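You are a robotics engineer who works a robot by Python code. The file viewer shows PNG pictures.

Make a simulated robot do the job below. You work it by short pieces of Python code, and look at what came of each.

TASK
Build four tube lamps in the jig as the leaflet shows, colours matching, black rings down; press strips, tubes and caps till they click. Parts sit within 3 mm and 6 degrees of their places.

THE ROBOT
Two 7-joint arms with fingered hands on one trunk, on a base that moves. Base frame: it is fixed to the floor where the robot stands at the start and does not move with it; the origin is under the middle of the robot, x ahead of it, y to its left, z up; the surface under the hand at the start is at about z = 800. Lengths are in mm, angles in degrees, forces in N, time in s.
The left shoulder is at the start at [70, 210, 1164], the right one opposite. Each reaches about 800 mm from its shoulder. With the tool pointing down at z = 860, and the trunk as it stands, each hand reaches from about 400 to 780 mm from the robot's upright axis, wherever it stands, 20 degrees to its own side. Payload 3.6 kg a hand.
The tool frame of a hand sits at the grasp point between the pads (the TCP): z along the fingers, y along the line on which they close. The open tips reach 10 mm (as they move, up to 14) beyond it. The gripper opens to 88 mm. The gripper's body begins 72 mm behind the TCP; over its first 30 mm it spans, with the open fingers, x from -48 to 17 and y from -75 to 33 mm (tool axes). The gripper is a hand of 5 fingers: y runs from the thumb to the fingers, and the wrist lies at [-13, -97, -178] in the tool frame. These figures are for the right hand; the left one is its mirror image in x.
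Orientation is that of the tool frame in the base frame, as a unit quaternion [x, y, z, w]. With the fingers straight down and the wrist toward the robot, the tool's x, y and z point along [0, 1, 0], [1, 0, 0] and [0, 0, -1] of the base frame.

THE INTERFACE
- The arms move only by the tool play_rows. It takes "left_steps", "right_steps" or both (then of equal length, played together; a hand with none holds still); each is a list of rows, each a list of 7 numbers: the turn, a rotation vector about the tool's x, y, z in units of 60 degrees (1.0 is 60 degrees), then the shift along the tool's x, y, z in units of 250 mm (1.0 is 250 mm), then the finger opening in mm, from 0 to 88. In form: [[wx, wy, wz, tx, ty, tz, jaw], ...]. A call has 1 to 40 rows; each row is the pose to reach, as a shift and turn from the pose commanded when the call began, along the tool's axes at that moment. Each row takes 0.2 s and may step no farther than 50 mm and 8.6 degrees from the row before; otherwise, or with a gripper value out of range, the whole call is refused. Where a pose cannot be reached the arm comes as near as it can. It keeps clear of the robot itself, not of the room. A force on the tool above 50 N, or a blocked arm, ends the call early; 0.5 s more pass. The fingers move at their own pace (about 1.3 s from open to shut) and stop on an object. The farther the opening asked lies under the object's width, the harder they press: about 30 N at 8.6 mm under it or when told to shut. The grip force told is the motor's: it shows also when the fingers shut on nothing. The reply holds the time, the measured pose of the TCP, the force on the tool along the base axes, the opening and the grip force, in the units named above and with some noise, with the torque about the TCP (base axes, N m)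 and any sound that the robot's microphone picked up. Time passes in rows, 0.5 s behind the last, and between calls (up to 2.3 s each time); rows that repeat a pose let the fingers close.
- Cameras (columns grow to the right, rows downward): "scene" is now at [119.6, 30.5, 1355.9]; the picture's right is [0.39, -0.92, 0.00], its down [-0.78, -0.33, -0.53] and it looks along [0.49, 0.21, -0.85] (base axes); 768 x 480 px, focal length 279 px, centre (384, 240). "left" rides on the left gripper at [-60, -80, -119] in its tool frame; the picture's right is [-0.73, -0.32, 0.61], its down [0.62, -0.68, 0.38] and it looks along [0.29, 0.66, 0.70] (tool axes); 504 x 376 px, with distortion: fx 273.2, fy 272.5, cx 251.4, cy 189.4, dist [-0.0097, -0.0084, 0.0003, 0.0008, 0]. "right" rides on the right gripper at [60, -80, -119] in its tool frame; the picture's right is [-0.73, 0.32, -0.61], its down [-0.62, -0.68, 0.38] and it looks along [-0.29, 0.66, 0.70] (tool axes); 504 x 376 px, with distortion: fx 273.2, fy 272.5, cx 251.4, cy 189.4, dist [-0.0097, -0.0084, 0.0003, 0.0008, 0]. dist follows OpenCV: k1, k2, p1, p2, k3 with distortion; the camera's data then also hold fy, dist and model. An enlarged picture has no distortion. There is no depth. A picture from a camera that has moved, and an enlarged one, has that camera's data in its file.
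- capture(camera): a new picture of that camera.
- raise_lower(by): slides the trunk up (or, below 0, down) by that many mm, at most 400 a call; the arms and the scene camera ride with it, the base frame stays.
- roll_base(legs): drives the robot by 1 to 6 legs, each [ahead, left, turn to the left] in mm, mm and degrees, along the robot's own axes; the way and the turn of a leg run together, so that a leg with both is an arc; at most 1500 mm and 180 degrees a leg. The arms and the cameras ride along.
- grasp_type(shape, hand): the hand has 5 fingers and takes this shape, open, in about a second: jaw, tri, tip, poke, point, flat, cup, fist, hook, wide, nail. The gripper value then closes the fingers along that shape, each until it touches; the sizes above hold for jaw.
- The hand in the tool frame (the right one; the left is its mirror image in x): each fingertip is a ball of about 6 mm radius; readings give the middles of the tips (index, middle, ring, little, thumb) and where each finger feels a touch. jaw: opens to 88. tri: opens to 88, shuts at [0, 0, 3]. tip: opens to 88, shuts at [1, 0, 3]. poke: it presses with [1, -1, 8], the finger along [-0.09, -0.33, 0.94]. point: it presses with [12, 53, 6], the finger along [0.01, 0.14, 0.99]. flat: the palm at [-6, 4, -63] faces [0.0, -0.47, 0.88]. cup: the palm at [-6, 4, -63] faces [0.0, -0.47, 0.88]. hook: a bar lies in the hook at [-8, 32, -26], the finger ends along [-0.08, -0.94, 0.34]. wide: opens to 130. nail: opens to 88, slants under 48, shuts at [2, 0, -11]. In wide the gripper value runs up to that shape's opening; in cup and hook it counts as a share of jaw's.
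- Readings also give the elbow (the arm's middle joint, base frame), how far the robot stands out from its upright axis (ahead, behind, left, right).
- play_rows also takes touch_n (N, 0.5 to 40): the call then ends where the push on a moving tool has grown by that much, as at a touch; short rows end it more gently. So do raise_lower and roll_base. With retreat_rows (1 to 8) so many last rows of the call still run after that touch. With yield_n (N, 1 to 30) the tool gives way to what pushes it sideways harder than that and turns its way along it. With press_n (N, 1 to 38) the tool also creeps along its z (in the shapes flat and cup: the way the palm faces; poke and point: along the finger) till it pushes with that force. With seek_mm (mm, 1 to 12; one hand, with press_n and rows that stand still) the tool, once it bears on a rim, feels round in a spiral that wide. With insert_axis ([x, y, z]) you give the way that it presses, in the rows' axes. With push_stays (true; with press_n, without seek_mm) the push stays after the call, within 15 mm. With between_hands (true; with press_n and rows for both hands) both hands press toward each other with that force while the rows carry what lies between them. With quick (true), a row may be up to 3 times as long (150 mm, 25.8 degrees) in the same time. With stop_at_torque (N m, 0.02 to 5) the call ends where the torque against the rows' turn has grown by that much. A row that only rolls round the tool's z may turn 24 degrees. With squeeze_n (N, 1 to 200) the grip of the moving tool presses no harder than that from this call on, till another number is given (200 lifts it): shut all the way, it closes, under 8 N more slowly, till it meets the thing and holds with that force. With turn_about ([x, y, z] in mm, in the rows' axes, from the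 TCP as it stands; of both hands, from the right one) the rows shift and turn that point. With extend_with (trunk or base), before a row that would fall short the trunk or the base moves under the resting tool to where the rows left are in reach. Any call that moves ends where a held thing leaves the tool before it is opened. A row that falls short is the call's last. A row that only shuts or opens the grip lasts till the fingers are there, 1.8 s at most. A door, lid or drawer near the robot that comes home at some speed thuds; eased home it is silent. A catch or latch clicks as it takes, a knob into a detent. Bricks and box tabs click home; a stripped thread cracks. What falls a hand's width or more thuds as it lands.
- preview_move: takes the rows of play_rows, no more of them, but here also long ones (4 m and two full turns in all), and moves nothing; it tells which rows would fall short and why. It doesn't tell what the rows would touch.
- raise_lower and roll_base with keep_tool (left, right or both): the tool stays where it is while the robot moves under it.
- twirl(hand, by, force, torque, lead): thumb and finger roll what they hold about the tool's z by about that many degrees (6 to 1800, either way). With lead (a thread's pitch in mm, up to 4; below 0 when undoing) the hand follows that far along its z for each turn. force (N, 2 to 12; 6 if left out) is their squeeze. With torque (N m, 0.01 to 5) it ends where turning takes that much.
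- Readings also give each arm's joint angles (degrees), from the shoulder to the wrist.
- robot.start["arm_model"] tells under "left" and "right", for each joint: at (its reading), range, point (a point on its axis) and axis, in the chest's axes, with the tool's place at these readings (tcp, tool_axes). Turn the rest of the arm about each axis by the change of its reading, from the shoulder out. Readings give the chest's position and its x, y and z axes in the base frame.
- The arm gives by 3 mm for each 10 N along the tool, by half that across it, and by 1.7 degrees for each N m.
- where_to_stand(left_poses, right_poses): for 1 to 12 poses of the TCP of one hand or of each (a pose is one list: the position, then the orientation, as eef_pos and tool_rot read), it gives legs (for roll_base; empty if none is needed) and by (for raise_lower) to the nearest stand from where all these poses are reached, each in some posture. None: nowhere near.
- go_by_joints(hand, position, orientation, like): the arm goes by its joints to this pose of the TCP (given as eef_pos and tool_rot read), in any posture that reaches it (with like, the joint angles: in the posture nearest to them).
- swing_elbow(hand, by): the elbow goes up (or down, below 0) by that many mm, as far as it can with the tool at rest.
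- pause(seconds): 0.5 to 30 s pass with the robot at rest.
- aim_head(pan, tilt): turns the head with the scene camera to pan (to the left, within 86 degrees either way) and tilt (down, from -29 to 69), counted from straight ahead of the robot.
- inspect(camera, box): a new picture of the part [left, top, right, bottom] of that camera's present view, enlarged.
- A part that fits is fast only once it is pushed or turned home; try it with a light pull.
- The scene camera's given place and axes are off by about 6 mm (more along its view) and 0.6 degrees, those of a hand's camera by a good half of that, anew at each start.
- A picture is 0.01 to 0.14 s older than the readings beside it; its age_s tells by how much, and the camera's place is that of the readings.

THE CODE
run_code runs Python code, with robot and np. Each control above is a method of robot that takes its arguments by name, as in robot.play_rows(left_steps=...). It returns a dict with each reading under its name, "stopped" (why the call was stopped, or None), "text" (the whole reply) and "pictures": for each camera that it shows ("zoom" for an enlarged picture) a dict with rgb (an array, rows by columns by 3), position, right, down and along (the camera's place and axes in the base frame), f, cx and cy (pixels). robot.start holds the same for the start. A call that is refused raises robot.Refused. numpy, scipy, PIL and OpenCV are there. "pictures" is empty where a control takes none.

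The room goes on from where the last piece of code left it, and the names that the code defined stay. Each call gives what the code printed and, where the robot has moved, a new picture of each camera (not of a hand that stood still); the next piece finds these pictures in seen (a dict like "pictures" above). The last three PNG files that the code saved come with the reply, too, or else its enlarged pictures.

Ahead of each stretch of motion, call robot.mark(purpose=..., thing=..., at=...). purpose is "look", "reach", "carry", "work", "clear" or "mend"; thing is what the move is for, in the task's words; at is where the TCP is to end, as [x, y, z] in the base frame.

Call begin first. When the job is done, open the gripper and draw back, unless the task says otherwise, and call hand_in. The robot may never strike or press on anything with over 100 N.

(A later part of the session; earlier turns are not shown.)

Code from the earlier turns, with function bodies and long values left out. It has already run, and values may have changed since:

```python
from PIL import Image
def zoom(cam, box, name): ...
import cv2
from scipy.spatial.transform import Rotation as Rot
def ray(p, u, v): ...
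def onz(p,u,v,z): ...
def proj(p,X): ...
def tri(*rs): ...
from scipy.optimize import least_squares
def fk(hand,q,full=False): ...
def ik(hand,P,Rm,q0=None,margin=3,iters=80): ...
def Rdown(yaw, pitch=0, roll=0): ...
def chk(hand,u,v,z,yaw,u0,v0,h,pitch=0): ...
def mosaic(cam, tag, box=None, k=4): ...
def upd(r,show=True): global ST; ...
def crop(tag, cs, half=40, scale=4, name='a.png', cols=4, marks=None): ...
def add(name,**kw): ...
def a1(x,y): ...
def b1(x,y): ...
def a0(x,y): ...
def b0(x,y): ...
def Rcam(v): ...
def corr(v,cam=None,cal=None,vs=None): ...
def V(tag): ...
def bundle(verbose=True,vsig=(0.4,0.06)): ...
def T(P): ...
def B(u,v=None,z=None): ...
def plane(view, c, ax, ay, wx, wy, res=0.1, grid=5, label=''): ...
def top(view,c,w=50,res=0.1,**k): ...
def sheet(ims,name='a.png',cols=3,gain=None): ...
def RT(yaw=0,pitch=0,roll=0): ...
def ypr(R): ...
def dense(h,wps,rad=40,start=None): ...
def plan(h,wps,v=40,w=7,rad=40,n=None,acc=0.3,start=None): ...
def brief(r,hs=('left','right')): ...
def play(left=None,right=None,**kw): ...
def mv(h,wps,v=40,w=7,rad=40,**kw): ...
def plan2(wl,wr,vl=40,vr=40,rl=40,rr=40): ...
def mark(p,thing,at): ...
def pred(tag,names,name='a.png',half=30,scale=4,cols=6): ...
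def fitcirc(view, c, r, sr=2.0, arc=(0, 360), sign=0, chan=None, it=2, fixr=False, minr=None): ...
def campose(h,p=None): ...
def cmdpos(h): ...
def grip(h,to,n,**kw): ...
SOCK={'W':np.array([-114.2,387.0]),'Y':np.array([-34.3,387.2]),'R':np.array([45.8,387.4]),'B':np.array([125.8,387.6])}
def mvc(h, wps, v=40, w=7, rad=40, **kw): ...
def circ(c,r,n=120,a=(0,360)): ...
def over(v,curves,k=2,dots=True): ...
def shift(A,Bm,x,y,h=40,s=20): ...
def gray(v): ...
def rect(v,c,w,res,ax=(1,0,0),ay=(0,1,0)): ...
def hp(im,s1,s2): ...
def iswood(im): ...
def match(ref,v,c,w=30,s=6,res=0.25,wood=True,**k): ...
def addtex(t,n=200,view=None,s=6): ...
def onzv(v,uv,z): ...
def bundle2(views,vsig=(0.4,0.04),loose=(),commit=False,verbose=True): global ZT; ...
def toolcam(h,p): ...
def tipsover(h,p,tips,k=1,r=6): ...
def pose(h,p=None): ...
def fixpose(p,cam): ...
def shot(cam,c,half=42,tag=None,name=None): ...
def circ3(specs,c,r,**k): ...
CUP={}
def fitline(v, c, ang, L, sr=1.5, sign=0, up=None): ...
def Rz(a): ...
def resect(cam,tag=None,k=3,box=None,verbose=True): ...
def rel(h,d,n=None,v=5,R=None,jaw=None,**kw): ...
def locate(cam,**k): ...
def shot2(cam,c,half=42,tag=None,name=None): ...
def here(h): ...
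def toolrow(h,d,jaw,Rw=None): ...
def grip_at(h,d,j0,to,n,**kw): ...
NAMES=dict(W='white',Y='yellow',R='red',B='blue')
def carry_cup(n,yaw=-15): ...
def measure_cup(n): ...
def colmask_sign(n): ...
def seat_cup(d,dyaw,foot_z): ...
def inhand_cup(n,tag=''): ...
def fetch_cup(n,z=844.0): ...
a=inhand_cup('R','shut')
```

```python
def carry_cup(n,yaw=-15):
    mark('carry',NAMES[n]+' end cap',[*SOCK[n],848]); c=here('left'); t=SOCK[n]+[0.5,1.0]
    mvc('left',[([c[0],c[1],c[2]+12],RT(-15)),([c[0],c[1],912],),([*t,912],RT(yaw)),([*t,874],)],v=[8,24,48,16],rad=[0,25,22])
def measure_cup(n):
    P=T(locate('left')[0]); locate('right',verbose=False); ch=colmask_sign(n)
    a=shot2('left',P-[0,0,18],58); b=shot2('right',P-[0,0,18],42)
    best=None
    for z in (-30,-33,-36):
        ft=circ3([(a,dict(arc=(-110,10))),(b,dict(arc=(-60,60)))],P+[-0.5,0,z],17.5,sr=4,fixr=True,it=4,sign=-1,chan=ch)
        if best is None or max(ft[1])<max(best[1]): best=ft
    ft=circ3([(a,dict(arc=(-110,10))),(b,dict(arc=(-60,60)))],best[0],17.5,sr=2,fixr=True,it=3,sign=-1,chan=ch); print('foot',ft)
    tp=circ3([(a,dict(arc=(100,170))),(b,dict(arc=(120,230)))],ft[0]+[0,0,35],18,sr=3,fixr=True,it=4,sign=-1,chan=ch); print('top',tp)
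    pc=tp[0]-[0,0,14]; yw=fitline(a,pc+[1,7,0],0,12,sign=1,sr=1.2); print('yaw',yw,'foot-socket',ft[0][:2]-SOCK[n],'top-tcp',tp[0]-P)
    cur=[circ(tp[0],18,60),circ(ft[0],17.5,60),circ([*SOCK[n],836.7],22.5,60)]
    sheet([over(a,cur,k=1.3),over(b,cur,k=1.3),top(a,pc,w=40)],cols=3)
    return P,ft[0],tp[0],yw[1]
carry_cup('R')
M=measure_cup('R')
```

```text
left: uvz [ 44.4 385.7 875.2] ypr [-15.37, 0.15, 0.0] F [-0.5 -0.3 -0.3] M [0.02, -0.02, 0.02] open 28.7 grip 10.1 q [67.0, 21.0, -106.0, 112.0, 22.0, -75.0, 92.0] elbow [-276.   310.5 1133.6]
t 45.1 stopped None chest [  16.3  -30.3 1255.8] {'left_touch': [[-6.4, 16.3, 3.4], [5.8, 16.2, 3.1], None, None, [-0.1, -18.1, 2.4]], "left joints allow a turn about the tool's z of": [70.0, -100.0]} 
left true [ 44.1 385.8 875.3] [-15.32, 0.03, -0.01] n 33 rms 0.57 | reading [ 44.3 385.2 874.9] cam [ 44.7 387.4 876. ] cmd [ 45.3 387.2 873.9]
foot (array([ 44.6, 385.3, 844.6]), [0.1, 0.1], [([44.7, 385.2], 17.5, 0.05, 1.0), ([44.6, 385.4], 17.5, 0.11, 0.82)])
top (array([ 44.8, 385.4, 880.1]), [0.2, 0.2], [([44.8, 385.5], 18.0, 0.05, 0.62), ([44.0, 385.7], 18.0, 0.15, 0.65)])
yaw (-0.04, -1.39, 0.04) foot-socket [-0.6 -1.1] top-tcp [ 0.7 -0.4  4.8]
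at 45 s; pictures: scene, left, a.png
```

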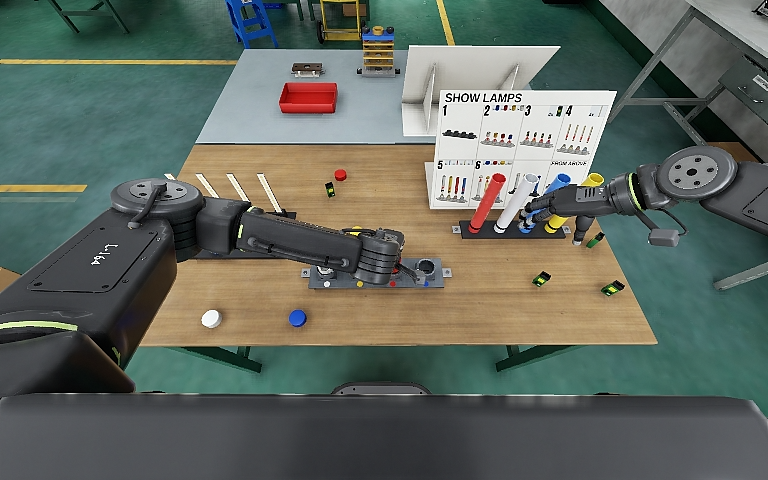

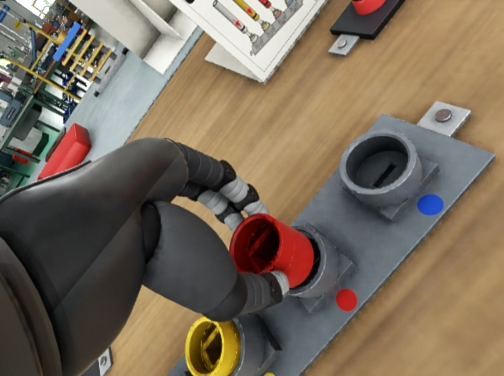

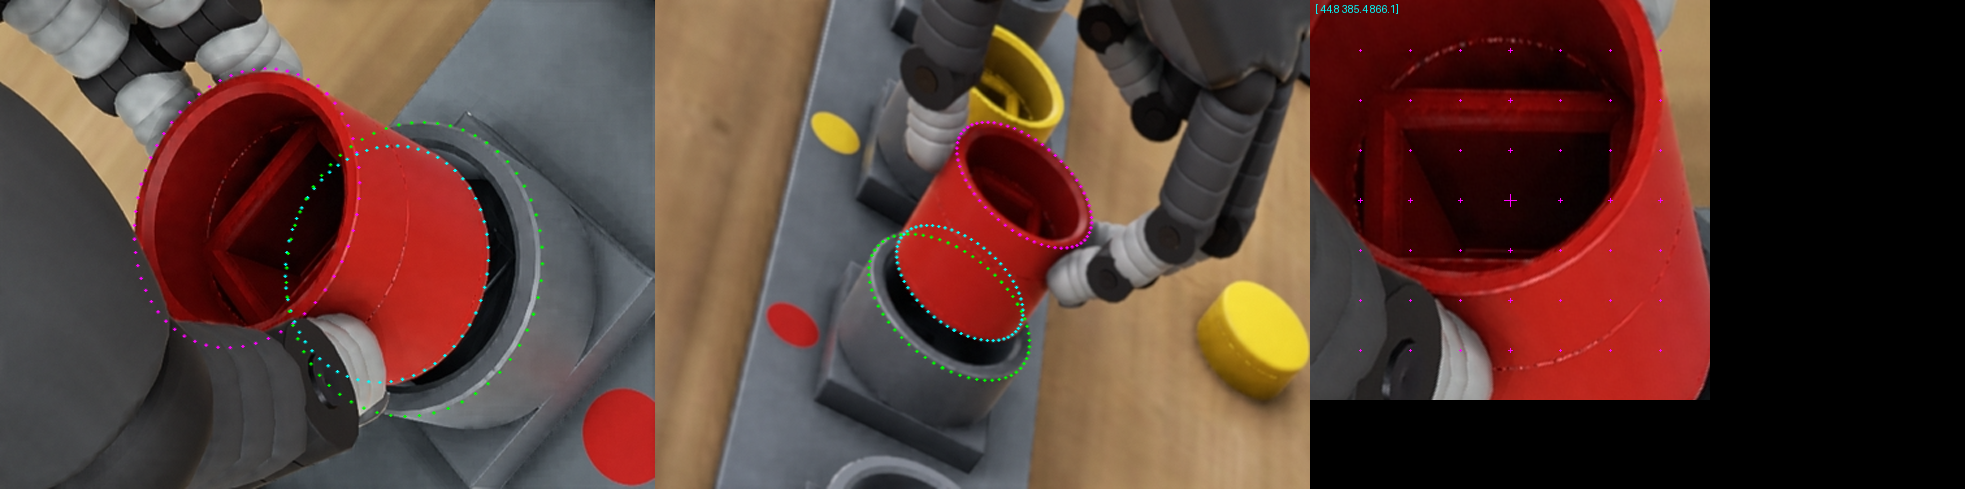

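```python
r=seat_cup((0.6,1.1),1.4,844.6)
```

```text
left: uvz [ 45.5 388.7 846.8] ypr [-13.79, -0.12, 0.11] F [-0.3 -0.6  0.4] M [-0.0, -0.01, -0.02] open 29.1 grip 9.9 q [64.0, 20.0, -108.0, 108.0, 19.0, -74.0, 94.0] elbow [-267.9  305.9 1120.3]
t 47.6 stopped stopped in row 10 (left hand): the force on the tool changed by as much as was asked; the commanded pose now lies on the row's line, as far along as the tool got chest [  17.7  -30.2 1255.8] {'left_touch': [[-6.0, 15.9, 2.8], [5.9, 15.1, 3.1], None, None, [0.0, -18.3, 1.3]], "left joints allow a turn about the tool's z of": [70.0, -10.0], 'stopped in row 10 (left hand)': "the force on the tool changed by as much as was asked; the commanded pose now lies on the row's line, as far along as the tool got"}
at 48 s; pictures: scene, left
```

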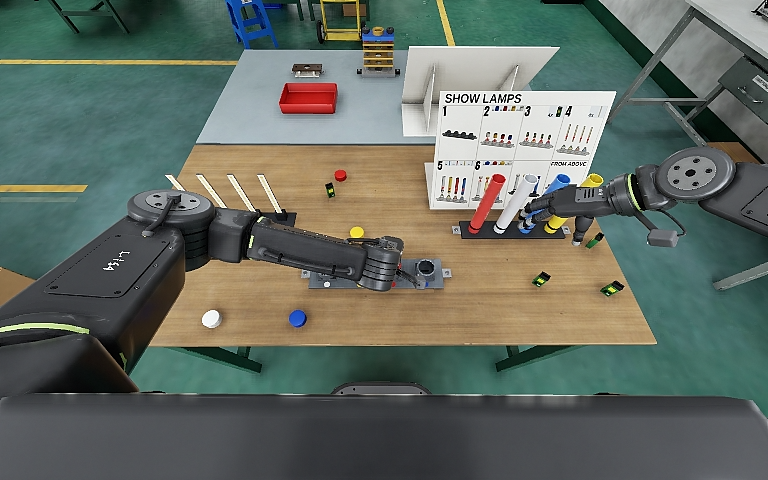

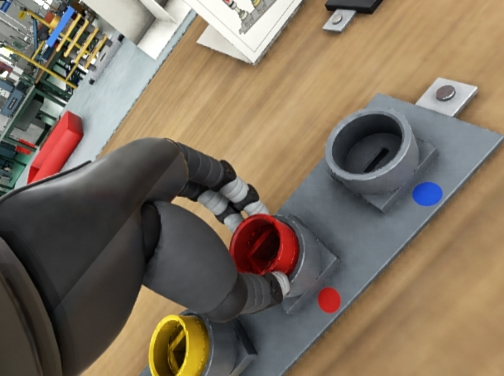

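```python
fetch_cup('B',844.5)
a=inhand_cup('B','open'); Image.fromarray(a['rgb']).save('a.png')
```

```text
left: uvz [ 46.6 388.3 847.3] ypr [-13.84, -0.2, 0.09] F [-0.7  0.5 -0.3] M [0.02, -0.01, 0.0] open 54.6 grip 0.1 q [64.0, 19.0, -108.0, 107.0, 19.0, -74.0, 94.0] elbow [-266.2  304.4 1118.7]
t 49.2 stopped None chest [  17.7  -30.2 1255.9] {'left_mean force': [-0.25, 0.19, 0.41], 'right_mean force': [0.1, 0.05, 0.14], "left joints allow a turn about the tool's z of": [70.0, -10.0]} 
left: uvz [-400.2  451.   843.9] ypr [-15.06, 0.15, 0.08] F [-0.4 -0.8 -0.2] M [0.01, 0.01, 0.05] open 52.7 grip 0.0 q [76.0, 74.0, -119.0, 89.0, 72.0, -11.0, 16.0] elbow [-480.   144.2 1219.8]
t 53.0 stopped None chest [  15.6  -32.4 1258.6] {"left joints allow a turn about the tool's z of": [0.0, 0.0]} 
left true [-400.4  449.8  844.6] [-15.08, 0.15, 0.07] n 10 rms 0.47 | reading [-399.9  451.   843.8] cam [-401.1  450.9  844.2] cmd [-399.3  450.7  843.2]
cup-tcp [1.1 1.8 4.1]
open rim centre in the TCP plane, from TCP [-0.7  5.4  0. ] (18.0, 0.05, 0.78)
at 53 s; pictures: scene, left, a.png
```

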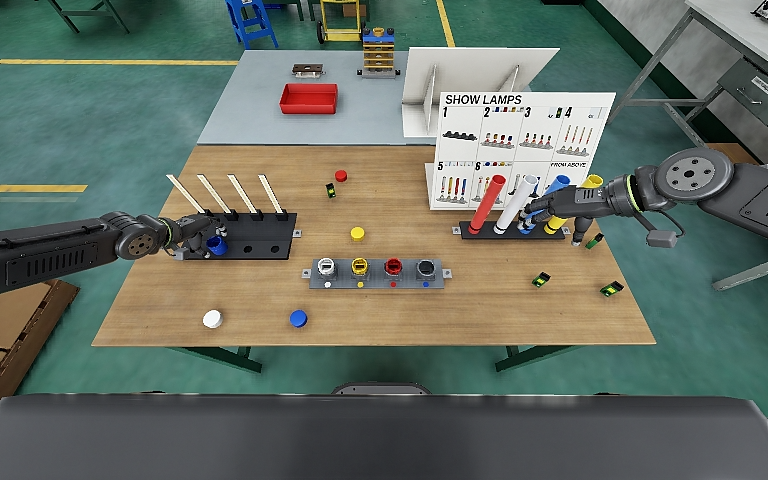

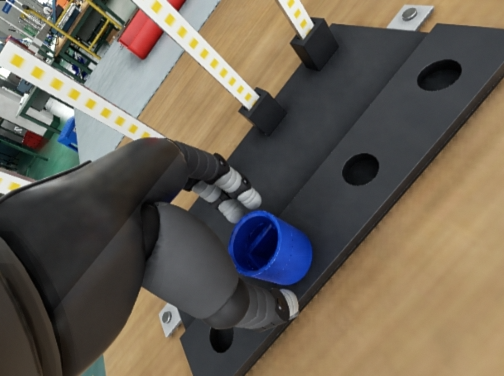

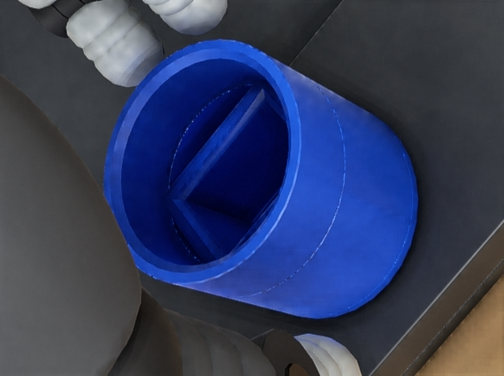

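```python
grip_at('left',[1.0,1.6,0],48,20,10)
rows=plan('left',[([-399,451,912],RT(-15)),([*SOCK['B'],912],),([*SOCK['B'],848],)],v=48,rad=25)
t=robot.preview_move(left_steps=rows)['text'].split('\nleft fing')[0]; print(t)
if t.startswith('every'):
    carry_cup('B')
    M=measure_cup('B')
```

```text
left: uvz [-399.   451.   843.6] ypr [-14.94, 0.11, 0.06] F [-0.3  0.6  0.1] M [0.02, 0.04, 0.01] open 29.1 grip 7.2 q [76.0, 73.0, -119.0, 89.0, 72.0, -11.0, 17.0] elbow [-479.5  143.2 1215.4]
t 55.3 stopped None chest [  15.5  -32.4 1258.5] {'left_touch': [[-5.3, 17.1, 2.8], [5.2, 15.4, 2.5], None, None, [0.6, -18.1, 3.1]], "left joints allow a turn about the tool's z of": [0.0, 0.0]} 
tips [[-7.4, 19.2, 3.6], [7.5, 20.6, 3.3], [21.6, -5.8, -53.7], [30.1, -6.1, -58.1], [0.3, -22.5, 1.6]]
every row is in reach
left: uvz [126.1 388.3 874.9] ypr [-14.97, 0.1, -0.22] F [-0.2  0.3  0.4] M [0.02, -0.01, 0.03] open 28.9 grip 7.0 q [74.0, 4.0, -112.0, 100.0, 30.0, -74.0, 100.0] elbow [-187.5  330.7 1157.8]
t 60.3 stopped None chest [  17.6  -31.2 1253.9] {'left_touch': [[-6.0, 17.5, 3.1], [6.1, 16.8, 2.7], None, None, [-0.1, -16.7, 3.5]], "left joints allow a turn about the tool's z of": [70.0, -50.0]} 
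left true [125. 388. 876.] [-14.99, 0.09, -0.28] n 16 rms 0.45 | reading [126.3 388.1 874.7] cam [125.2 388.7 875.4] cmd [125.4 388.2 875.6]
foot (array([123.7, 388.3, 838.3]), [0.1, 0.1], [([123.8, 388.2], 17.5, 0.04, 1.0), ([123.8, 388.3], 17.5, 0.05, 0.95)])
top (array([124.2, 388.4, 873.9]), [0.1, 0.1], [([124.0, 388.8], 18.0, 0.05, 0.88), ([123.4, 388.8], 18.0, 0.1, 0.95)])
yaw (0.48, -1.51, 0.03) foot-socket [-1.4  1.9] top-tcp [-0.9  0.5 -2.1]
at 60 s; pictures: scene, left, a.png
```

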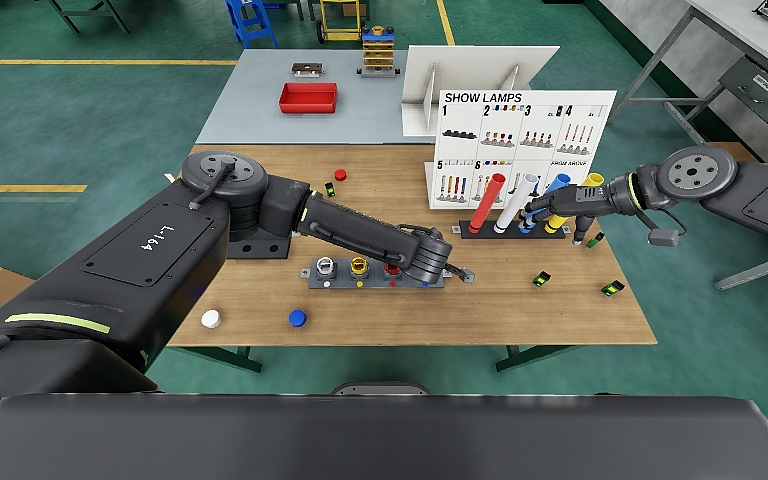

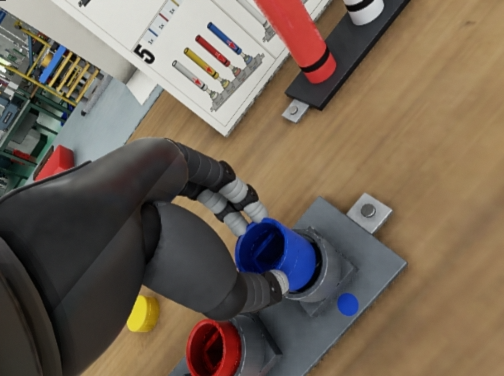

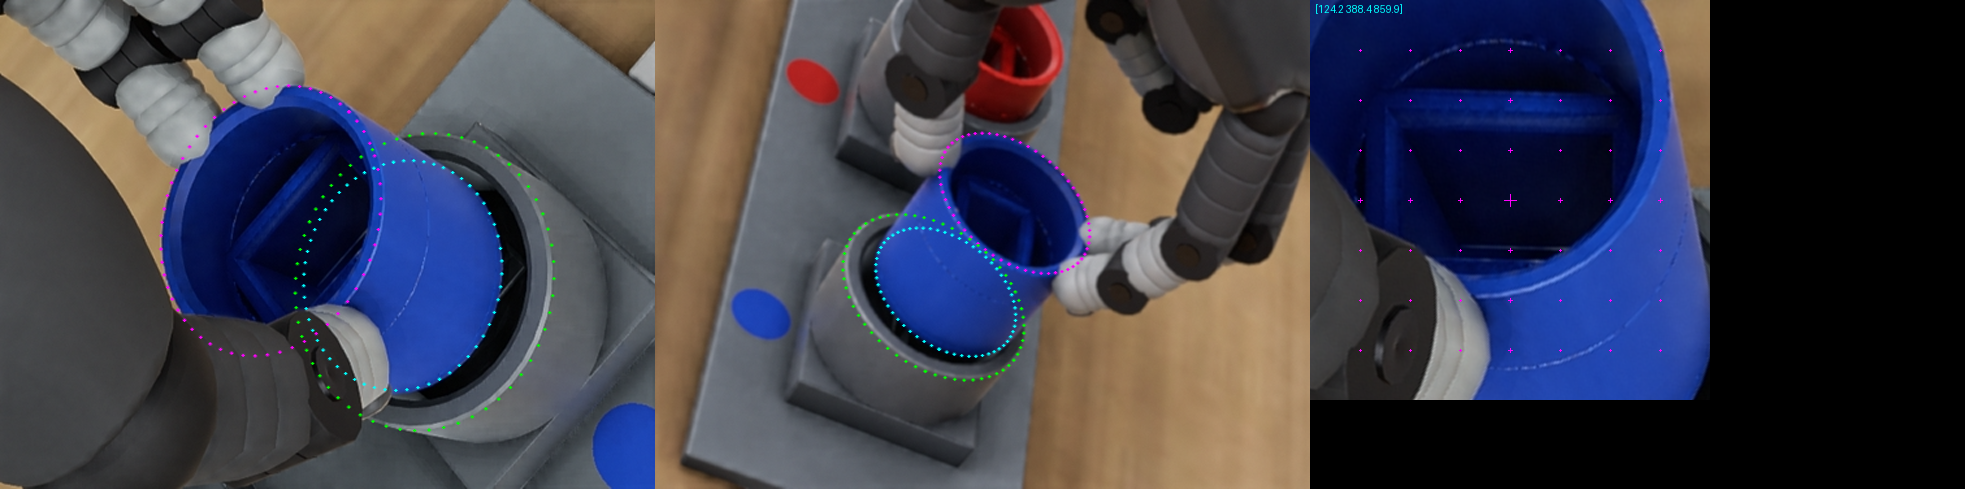

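```python
P,R=pose('left'); P=T(P); t=P+[1.4,-1.9,0]
r=mv('left',[(t,Rz(1.5)@R),(t-[0,0,26.5],)],v=[2,5],rad=0.5,touch_n=5)
```

```text
left: uvz [126.5 387.  852.6] ypr [-13.65, 0.02, -0.18] F [-0.9  0.   1.7] M [-0.01, -0.03, -0.03] open 29.8 grip 9.8 q [70.0, 3.0, -112.0, 96.0, 27.0, -73.0, 101.0] elbow [-180.8  324.  1140.1]
t 62.9 stopped stopped in row 10 (left hand): the force on the tool changed by as much as was asked; the commanded pose now lies on the row's line, as far along as the tool got chest [  17.4  -31.3 1253.8] {'left_touch': [[-6.6, 15.6, 3.4], [6.8, 17.6, 3.5], None, None, [-0.9, -17.4, 1.9]], "left joints allow a turn about the tool's z of": [70.0, -50.0], 'stopped in row 10 (left hand)': "the force on the tool changed by as much as was asked; the commanded pose now lies on the row's line, as far along as the tool got"}
at 63 s; pictures: scene, left
```

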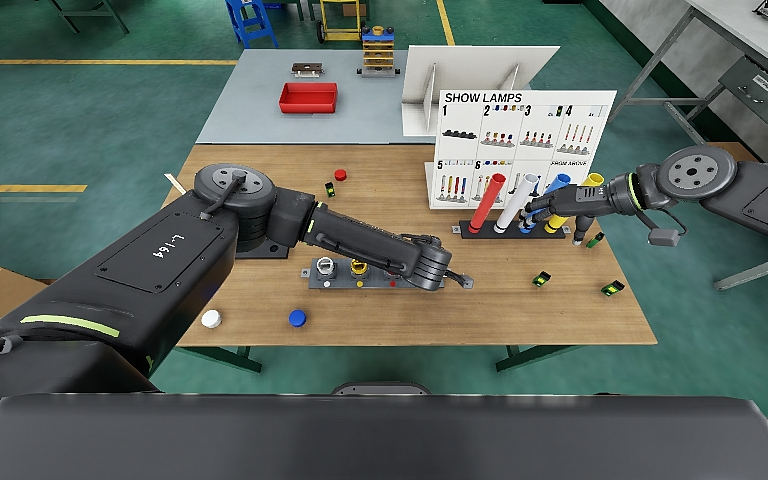

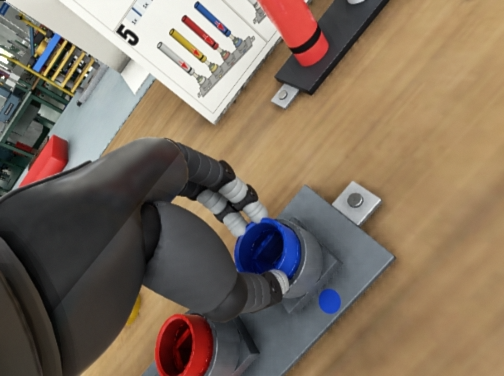

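```python
BD={1:[-131.5,641.5,19],2:[401,360,-40],3:[563.5,337,-43],4:[578,470,49]}
def topb(v,b,z,w=34,res=0.09):
    a=np.radians(b[2]); return plane(v,[b[0],b[1],z],[np.cos(a),np.sin(a),0],[-np.sin(a),np.cos(a),0],w,w,res)
ims=[topb(t,BD[i],849) for i,ts in ((1,('s1','l0','r1','l1')),(2,('s1','s0','s3m','r2')),(3,('s1','s0','s3m','s2')),(4,('s1','s0','s3m','r0'))) for t in ts]
sheet(ims,cols=4,gain=0.6)
```

```text
at 63 s; pictures: a.png
```

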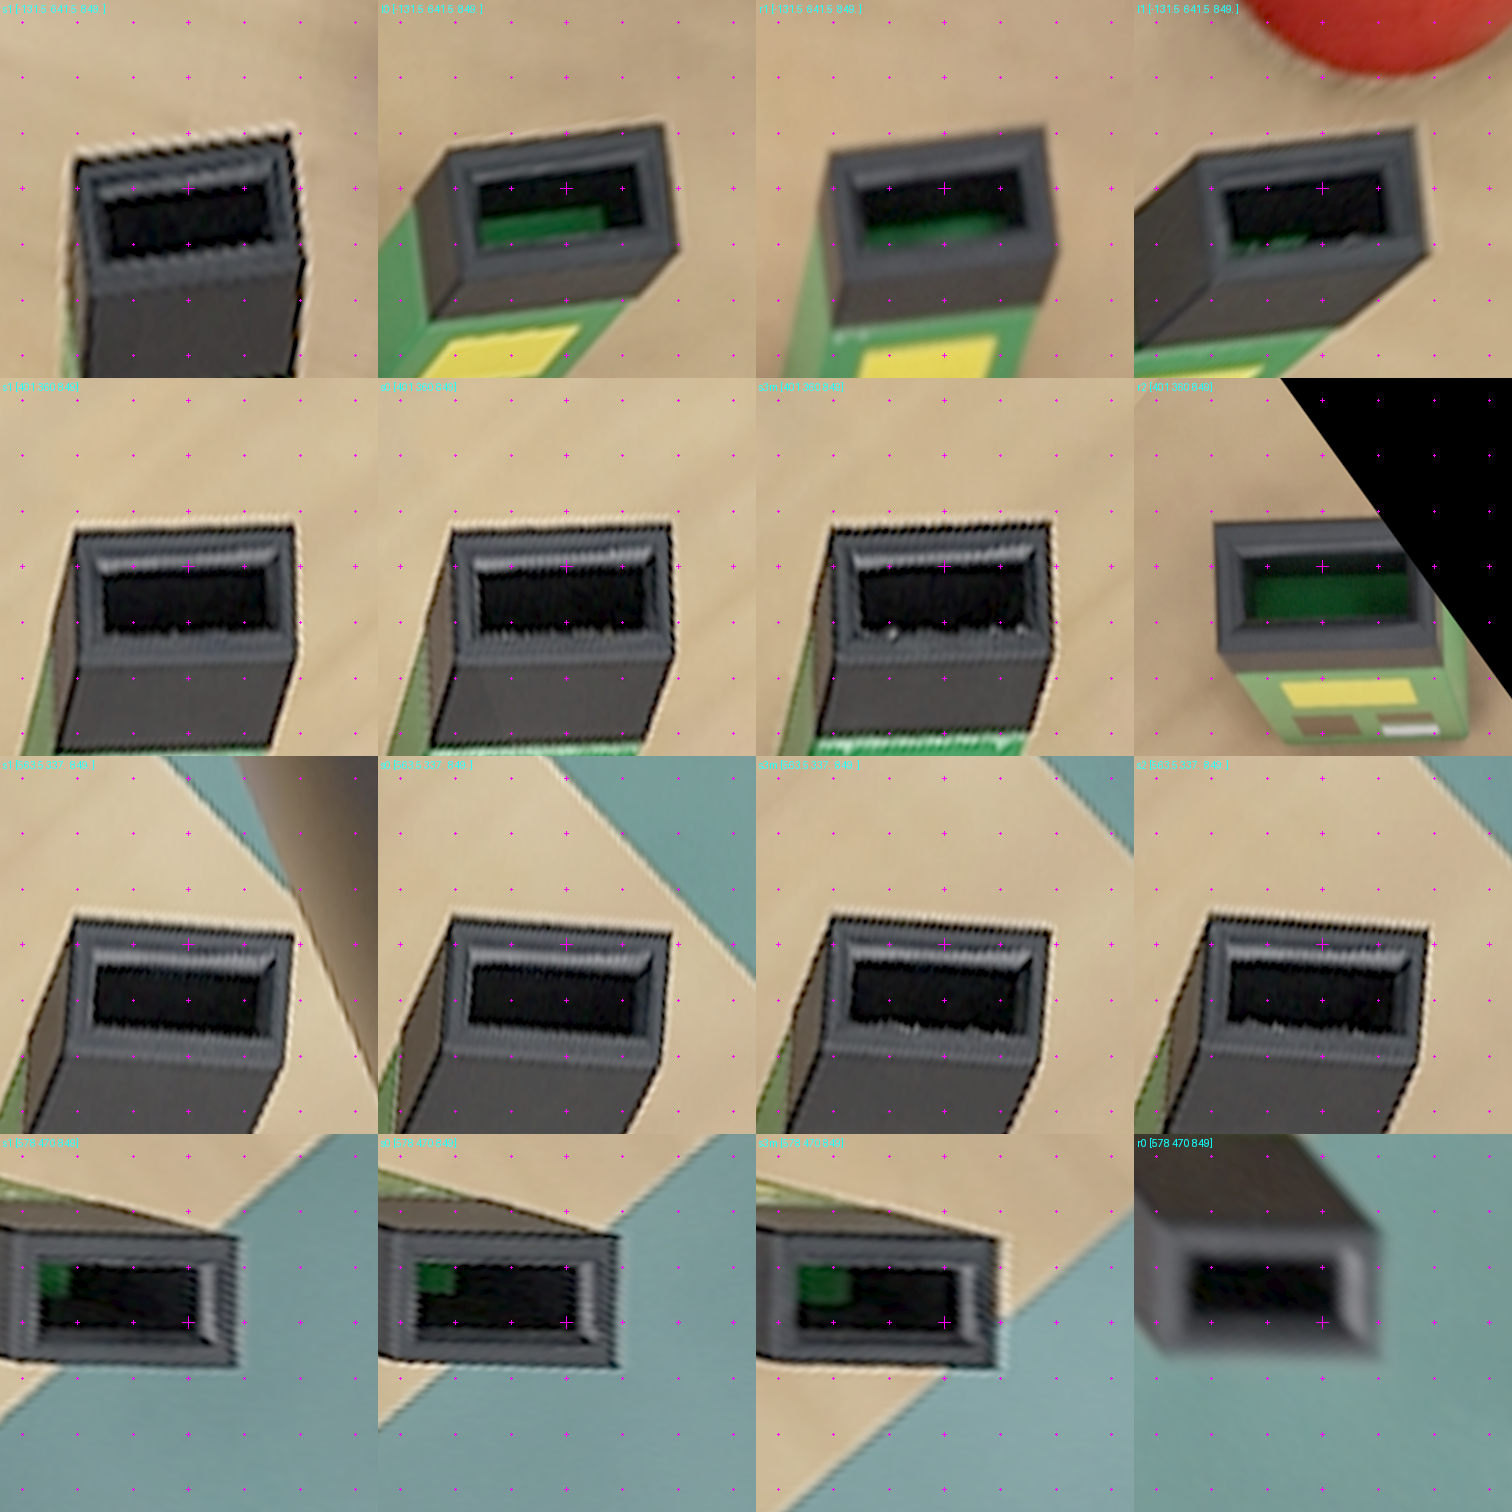

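```python
BD={1:[-131.1,640.1,26.2],2:[399.8,358.5,-38.5],3:[560.2,334.6,-47.5],4:[572.8,467.6,47.8]}
c=here('left'); g=np.array([*BD[1][:2],844.])
wp=[([c[0],c[1],905],None,54),([g[0],g[1],905],RT(BD[1][2]),36),(g,None,34)]
rows=plan('left',wp+[([g[0],g[1],925],),([*SOCK['W'],925],RT(0)),([*SOCK['W'],860],)],v=50,w=8,rad=25)
t=robot.preview_move(left_steps=rows[:40])['text'].split('\nleft fing')[0]; print(len(rows),t)
if t.startswith('every'):
    mark('clear','end cap',[c[0],c[1],880])
    play(left=[[0,0,0,0,0,0,54.]])
    mark('reach','driver board',g)
    mvc('left',wp,v=[25,45,18],rad=[25,30])
    o=locate('left'); print('board-tcp',np.r_[BD[1][:2],848.7]-T(o[0]))
    a=shot2('left',g-[0,0,10],55); s=shot2('scene',g,25)
    sheet([a['rgb'],s['rgb'],topb(a,BD[1],848.7)],cols=3,gain=0.7)
```

```text
21 every row is in reach
left: uvz [127.7 386.3 851.2] ypr [-13.67, -0.1, -0.17] F [-1.   0.2  0.2] M [0.01, -0.0, -0.06] open 52.8 grip 0.1 q [70.0, 3.0, -112.0, 96.0, 27.0, -73.0, 101.0] elbow [-178.6  325.5 1139.5]
t 64.7 stopped None chest [  17.6  -31.3 1253.9] {'left_mean force': [0.0, 0.02, 0.51], 'right_mean force': [-0.04, 0.17, 0.07], "left joints allow a turn about the tool's z of": [70.0, -50.0]} 
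left: uvz [-131.1  640.4  844.2] ypr [26.47, 0.13, -0.27] F [-0.2 -0.8  0.3] M [-0.01, -0.01, -0.02] open 35.3 grip 0.1 q [74.0, 14.0, -111.0, 51.0, 50.0, -53.0, 91.0] elbow [-239.2  327.3 1161.7]
t 68.2 stopped None chest [  16.6  -30.9 1255. ] {"left joints allow a turn about the tool's z of": [40.0, -30.0]} 
left true [-131.3  639.3  844.8] [26.39, 0.14, -0.32] n 9 rms 0.7 | reading [-131.2  640.4  844.2] cam [-131.   640.2  844.1] cmd [-132.4  639.2  845. ]
board-tcp [0.2 0.8 3.9]
at 68 s; pictures: scene, left
```

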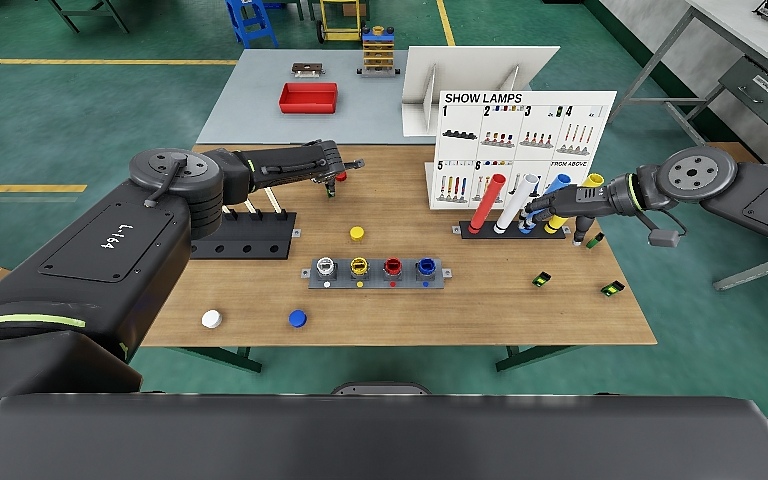

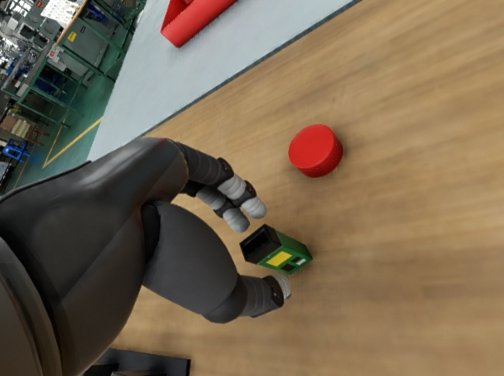

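```python
locate('right',verbose=False)
POCK={}; ims=[]
for n in 'WYRB':
    c=np.array([*SOCK[n],850.8]); s=shot2('scene',c,18); b=shot2('right',c,32)
    o=circ3([(s,dict(arc=(20,160))),(b,dict(arc=(110,240)))],c,18,sr=1.5,fixr=True,sign=-1,chan=colmask_sign(n))
    yw=fitline(s,o[0]+[0,7,-14],0,13,sign=1,sr=1.2); print(n,o[0],o[1],'yaw',yw); POCK[n]=(o[0],yw[1]); ims.append(top(s,o[0]-[0,0,14],w=36))
sheet(ims,'b.png',cols=4,gain=0.7)
a=shot2('left',g-[0,0,10],55)
sheet([a['rgb'],topb(a,BD[1],848.7)],cols=2,gain=0.7)
```

```text
W [-114.8  386.9  851.7] [0.2, 0.2] yaw (-0.24, 2.24, 0.03)
Y [-35.2 386.5 851.7] [0.1, 0.1] yaw (-0.04, 3.19, 0.04)
R [ 45.6 386.7 851.8] [0.1, 0.1] yaw (0.09, -0.5, 0.03)
B [125.7 386.3 851.8] [0.1, 0.1] yaw (0.34, 0.26, 0.05)
at 68 s; pictures: b.png, a.png
```

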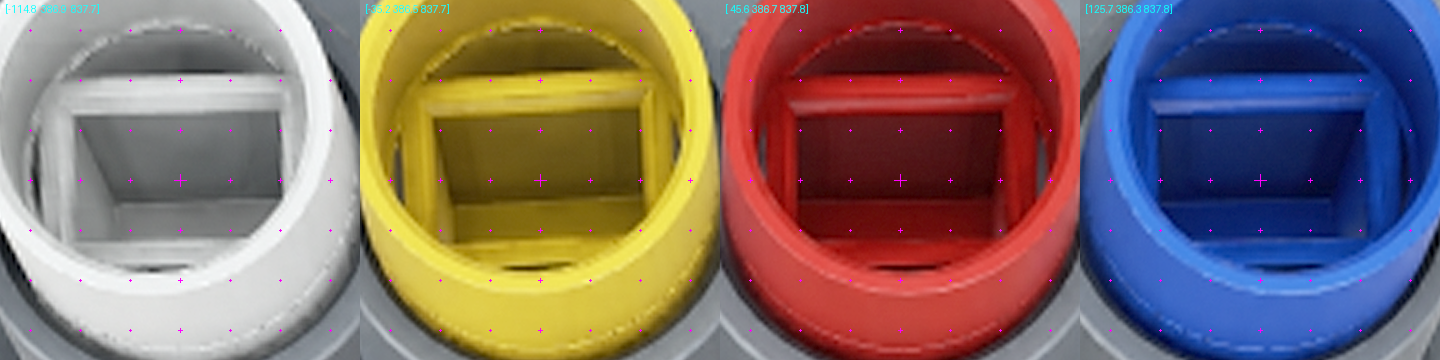

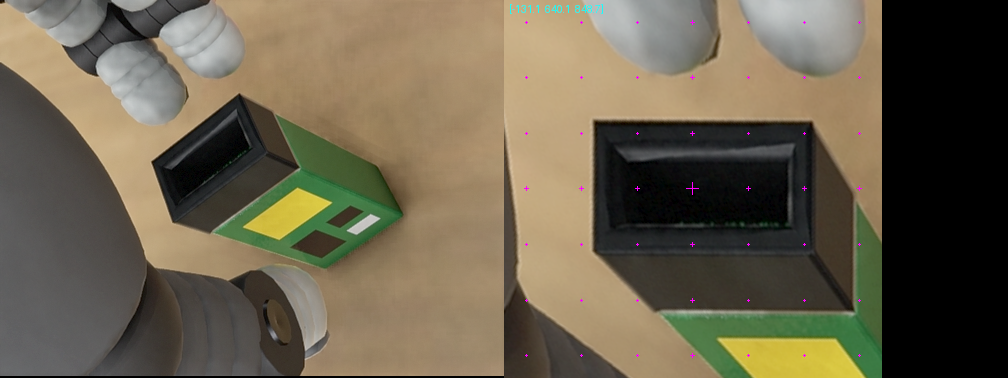

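```python
grip_at('left',[1.0,1.0,-1.0],30,0,9)
a=shot('left',g-[0,0,10],55); sheet([a['rgb'],topb(a,BD[1],848.7)],cols=2,gain=0.7)
```

```text
left: uvz [-129.3  640.3  843.7] ypr [26.29, 0.24, -0.32] F [-0.3 -0.5 -0.2] M [0.0, 0.0, 0.0] open 7.2 grip 9.3 q [74.0, 14.0, -111.0, 51.0, 50.0, -52.0, 91.0] elbow [-235.8  327.5 1162.7]
t 70.2 stopped None chest [  16.5  -31.  1255. ] {'left_touch': [[-6.9, 5.1, 4.5], [7.3, 6.9, 3.4], None, None, [0.0, -5.8, 2.1]], "left joints allow a turn about the tool's z of": [40.0, -30.0]} 
tips [[-7.1, 9.2, 3.9], [6.8, 10.8, 3.4], [21.7, -5.7, -49.4], [30.2, -6.6, -53.9], [0.9, -10.1, 1.9]]
at 70 s; pictures: scene, left, a.png
```

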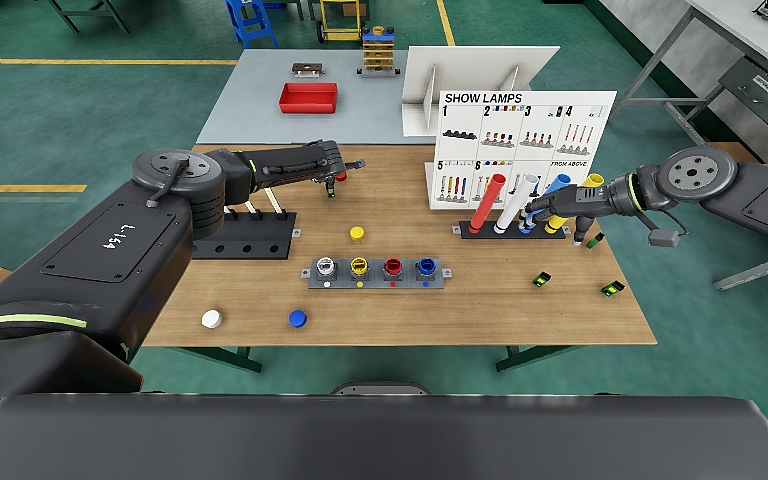

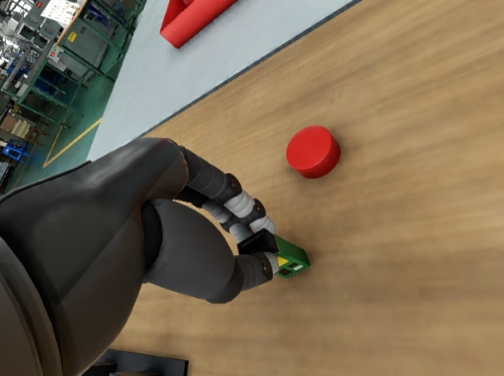

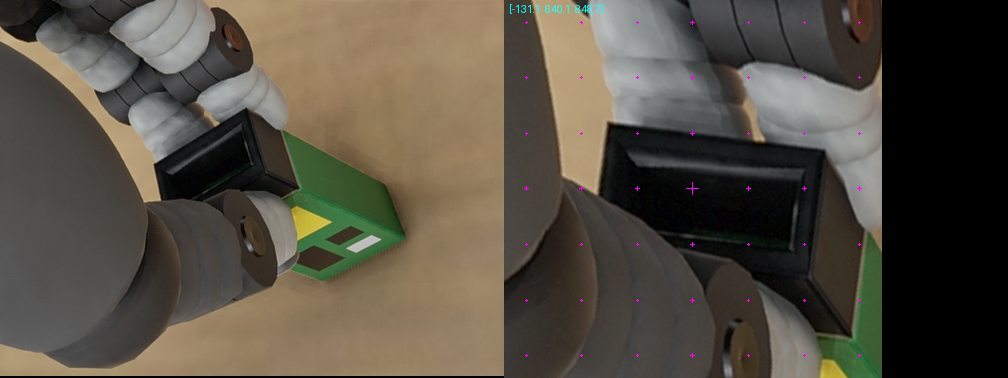

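```python
def front(v,b,res=0.08):
    a=np.radians(b[2]); ax=np.array([np.cos(a),np.sin(a),0]); n=np.array([np.sin(a),-np.cos(a),0])
    return plane(v,np.array([b[0],b[1],825])+5.85*n,ax,[0,0,1],30,60,res)
sheet([front('l2',[-130.4,640.5,26.2]),front('r2',[-130.4,640.5,26.2]),front('s1',BD[2]),front('s0',BD[3])],cols=4,gain=0.7)
```

```text
at 70 s; pictures: a.png
```

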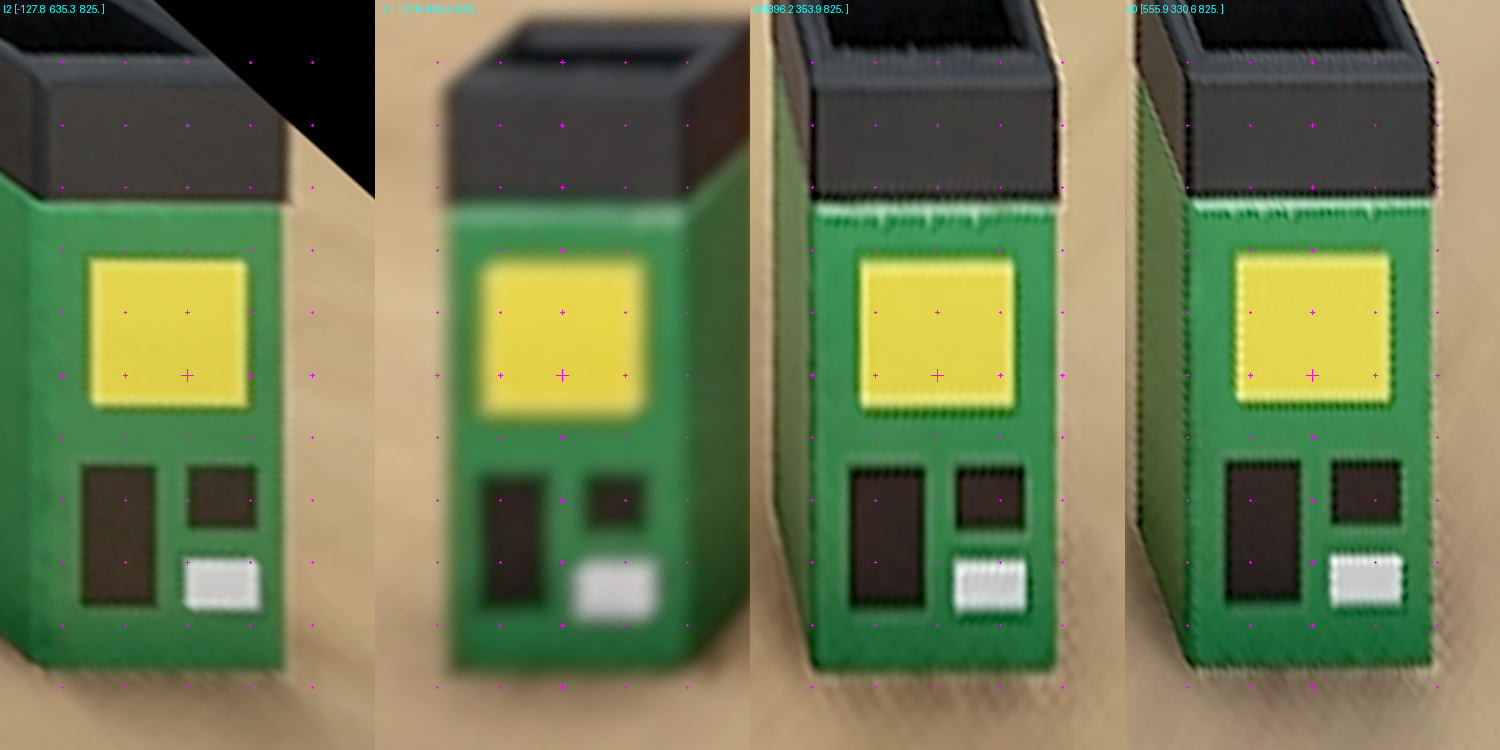

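```python
def Bv(Q): Q=np.asarray(Q,float); return np.stack(B(Q[...,0],Q[...,1],Q[...,2]),-1)
def box_edges(w,d,z0,z1,ends=(True,True)):
    E=[]; x,y=w/2,d/2; N={'f':(0,-1,0),'b':(0,1,0),'l':(-1,0,0),'r':(1,0,0),'t':(0,0,1),'u':(0,0,-1)}
    for sx,sy,a,b in ((-1,-1,'f','l'),(1,-1,'f','r'),(1,1,'b','r'),(-1,1,'b','l')): E.append(((sx*x,sy*y,z0),(sx*x,sy*y,z1),[N[a],N[b]]))
    for z,k,on in ((z0,'u',ends[0]),(z1,'t',ends[1])):
        if on is False: continue
        for p,q,a in (((-x,-y),(x,-y),'f'),((x,-y),(x,y),'r'),((x,y),(-x,y),'b'),((-x,y),(-x,-y),'l')): E.append(((*p,z),(*q,z),[N[a],N[k]] if on is True else [N[a]]))
    return E
def rect_edges(x0,x1,z0,z1,y,n=(0,-1,0)):
    return [((x0,y,z0),(x1,y,z0),[n]),((x1,y,z0),(x1,y,z1),[n]),((x1,y,z1),(x0,y,z1),[n]),((x0,y,z1),(x0,y,z0),[n])]
DEC=[(-6.15,6.15,22.4,34.2),(-7,-1,6.4,17.6),(1.5,7,12.7,17.6),(1.5,7.1,6.3,10.2)]
BOARD=box_edges(19.6,11.6,1.3,38.8,(True,'side'))+box_edges(19.7,11.7,38.8,48.2,(False,True))+sum([rect_edges(*r,-5.85) for r in DEC],[])
def Robj(x): return Rot.from_euler('ZYX',x[3:6],degrees=True).as_matrix()
def samples(E,x,v,step=1.0):
    R=Robj(x); cam=T(v['position']); P=[];D=[]
    for p,q,ns in E:
        p=np.array(p,float); q=np.array(q,float); m=x[:3]+R@(p+q)/2; w=cam-m; w/=np.linalg.norm(w)
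        if max((R@np.array(n,float))@w for n in ns)<0.12: continue
        L=np.linalg.norm(q-p); k=max(2,int(L/step))
        for t in (np.arange(k)+0.5)/k*0.9+0.05: P.append(p+t*(q-p)); D.append((q-p)/L)
    return np.array(P),np.array(D)
def fingermask(v):
    h=cv2.cvtColor(v['rgb'],cv2.COLOR_RGB2HSV); return h
def track(E,views,x0,ranges=(2.5,1.5,0.8,0.5,0.35),prior=(3,3,3,6,5,5),step=1.0,keep=None,verbose=True):
    x=np.array(x0,float); xp=x.copy()
    ims=[cv2.GaussianBlur(np.log(v['rgb'].astype(np.float32)+12),(0,0),1.0) for v in views]
    for rg in ranges:
        data=[]
        for vi,(v,im) in enumerate(zip(views,ims)):
            P,D=samples(E,x,v,step); R=Robj(x); W=x[:3]+P@R.T
            if keep is not None:
                m=keep(vi,P,W); P,D,W=P[m],D[m],W[m]
            if not len(P): continue
            uv=proj(v,Bv(W)); d=proj(v,Bv(W+0.5*D@R.T))-uv; d/=np.linalg.norm(d,axis=1)[:,None]; n=np.c_[-d[:,1],d[:,0]]
            sc=v['f']/float((B(x[:3])-v['position'])@v['along']); rs=np.linspace(-rg,rg,41)*sc
            g=0
            for o in (-2,0,2):
                Q=(uv[:,None]+o*d[:,None]+rs[None,:,None]*n[:,None]).astype(np.float32); g=g+np.gradient(cv2.remap(im,Q[...,0],Q[...,1],cv2.INTER_LINEAR),axis=1)
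            g=np.linalg.norm(g,axis=2)/3/(rs[1]-rs[0]); gw=g*np.exp(-0.5*(rs/(rg*sc*1.2))**2); k=gw.argmax(1); H,Wd=im.shape[:2]
            ok=(k>0)&(k<40)&(g[np.arange(len(k)),k]>0.04)&(uv>3).all(1)&(uv[:,0]<Wd-4)&(uv[:,1]<H-4)
            data.append((v,P[ok],(uv+rs[k][:,None]*n)[ok],n[ok],sc,len(P)))
        def f(x,split=False):
            o=[((proj(v,Bv(x[:3]+P@Robj(x).T))-q)*n).sum(1)/sc for v,P,q,n,sc,_ in data]
            return o if split else np.r_[np.concatenate(o),0.1*(x-xp)/np.array(prior)]
        x=least_squares(f,x,loss='cauchy',f_scale=max(0.08,rg/6)).x
    if verbose: print('pose',np.round(x,2).tolist(),'inliers',[(int((np.abs(e)<0.15).sum()),d[5]) for e,d in zip(f(x,True),data)])
    return x
def drawn(E,v,x,k=1.5,extra=()):
    P,D=samples(E,x,v,1.2); return over(v,[x[:3]+P@Robj(x).T,*extra],k=k)
def carry_board(h,n,yaw,zh=900,via=None):
    mark('carry','driver board',[*SOCK[n],863]); c=here(h); t=POCK[n][0][:2]
    wp=[([c[0],c[1],c[2]+10],),([c[0],c[1],922],)]+([(via,)] if via else [])+[([*t,922],RT(yaw)),([*t,zh],)]
    mvc(h,wp,v=[8,24]+[42]*(2 if via else 1)+[14],w=6,rad=[0,30]+([60] if via else [])+[18])
carry_board('left','W',9)
P=T(locate('left')[0]); locate('right',verbose=False)
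a=shot2('left',P-[0,0,30],58); b=shot2('right',P-[0,0,28],35); s=shot2('scene',P-[0,0,30],25)
x0=np.r_[P+[0,0,-43.7],2,0,0]
sheet([drawn(BOARD,a,x0),drawn(BOARD,b,x0),drawn(BOARD,s,x0,k=1)],cols=2)
```

```text
left: uvz [-114.9  387.4  900. ] ypr [9.05, -0.17, 0.33] F [-0.8 -0.8 -0.5] M [0.03, 0.03, 0.01] open 7.4 grip 8.6 q [83.0, 41.0, -121.0, 128.0, 26.0, -79.0, 114.0] elbow [-375.3  281.8 1207.9]
t 73.6 stopped None chest [  15.1  -31.1 1254.8] {'left_touch': [[-6.4, 5.0, 3.7], [8.2, 5.1, 3.1], None, None, [-0.3, -6.6, 2.0]], "left joints allow a turn about the tool's z of": [70.0, -60.0]} 
left true [-114.9  386.8  900.3] [9.02, -0.26, 0.38] n 62 rms 0.68 | reading [-115.   387.4  899.9] cam [-114.6  387.7  900.2] cmd [-114.2  387.   900. ]
at 74 s; pictures: scene, left, a.png
```

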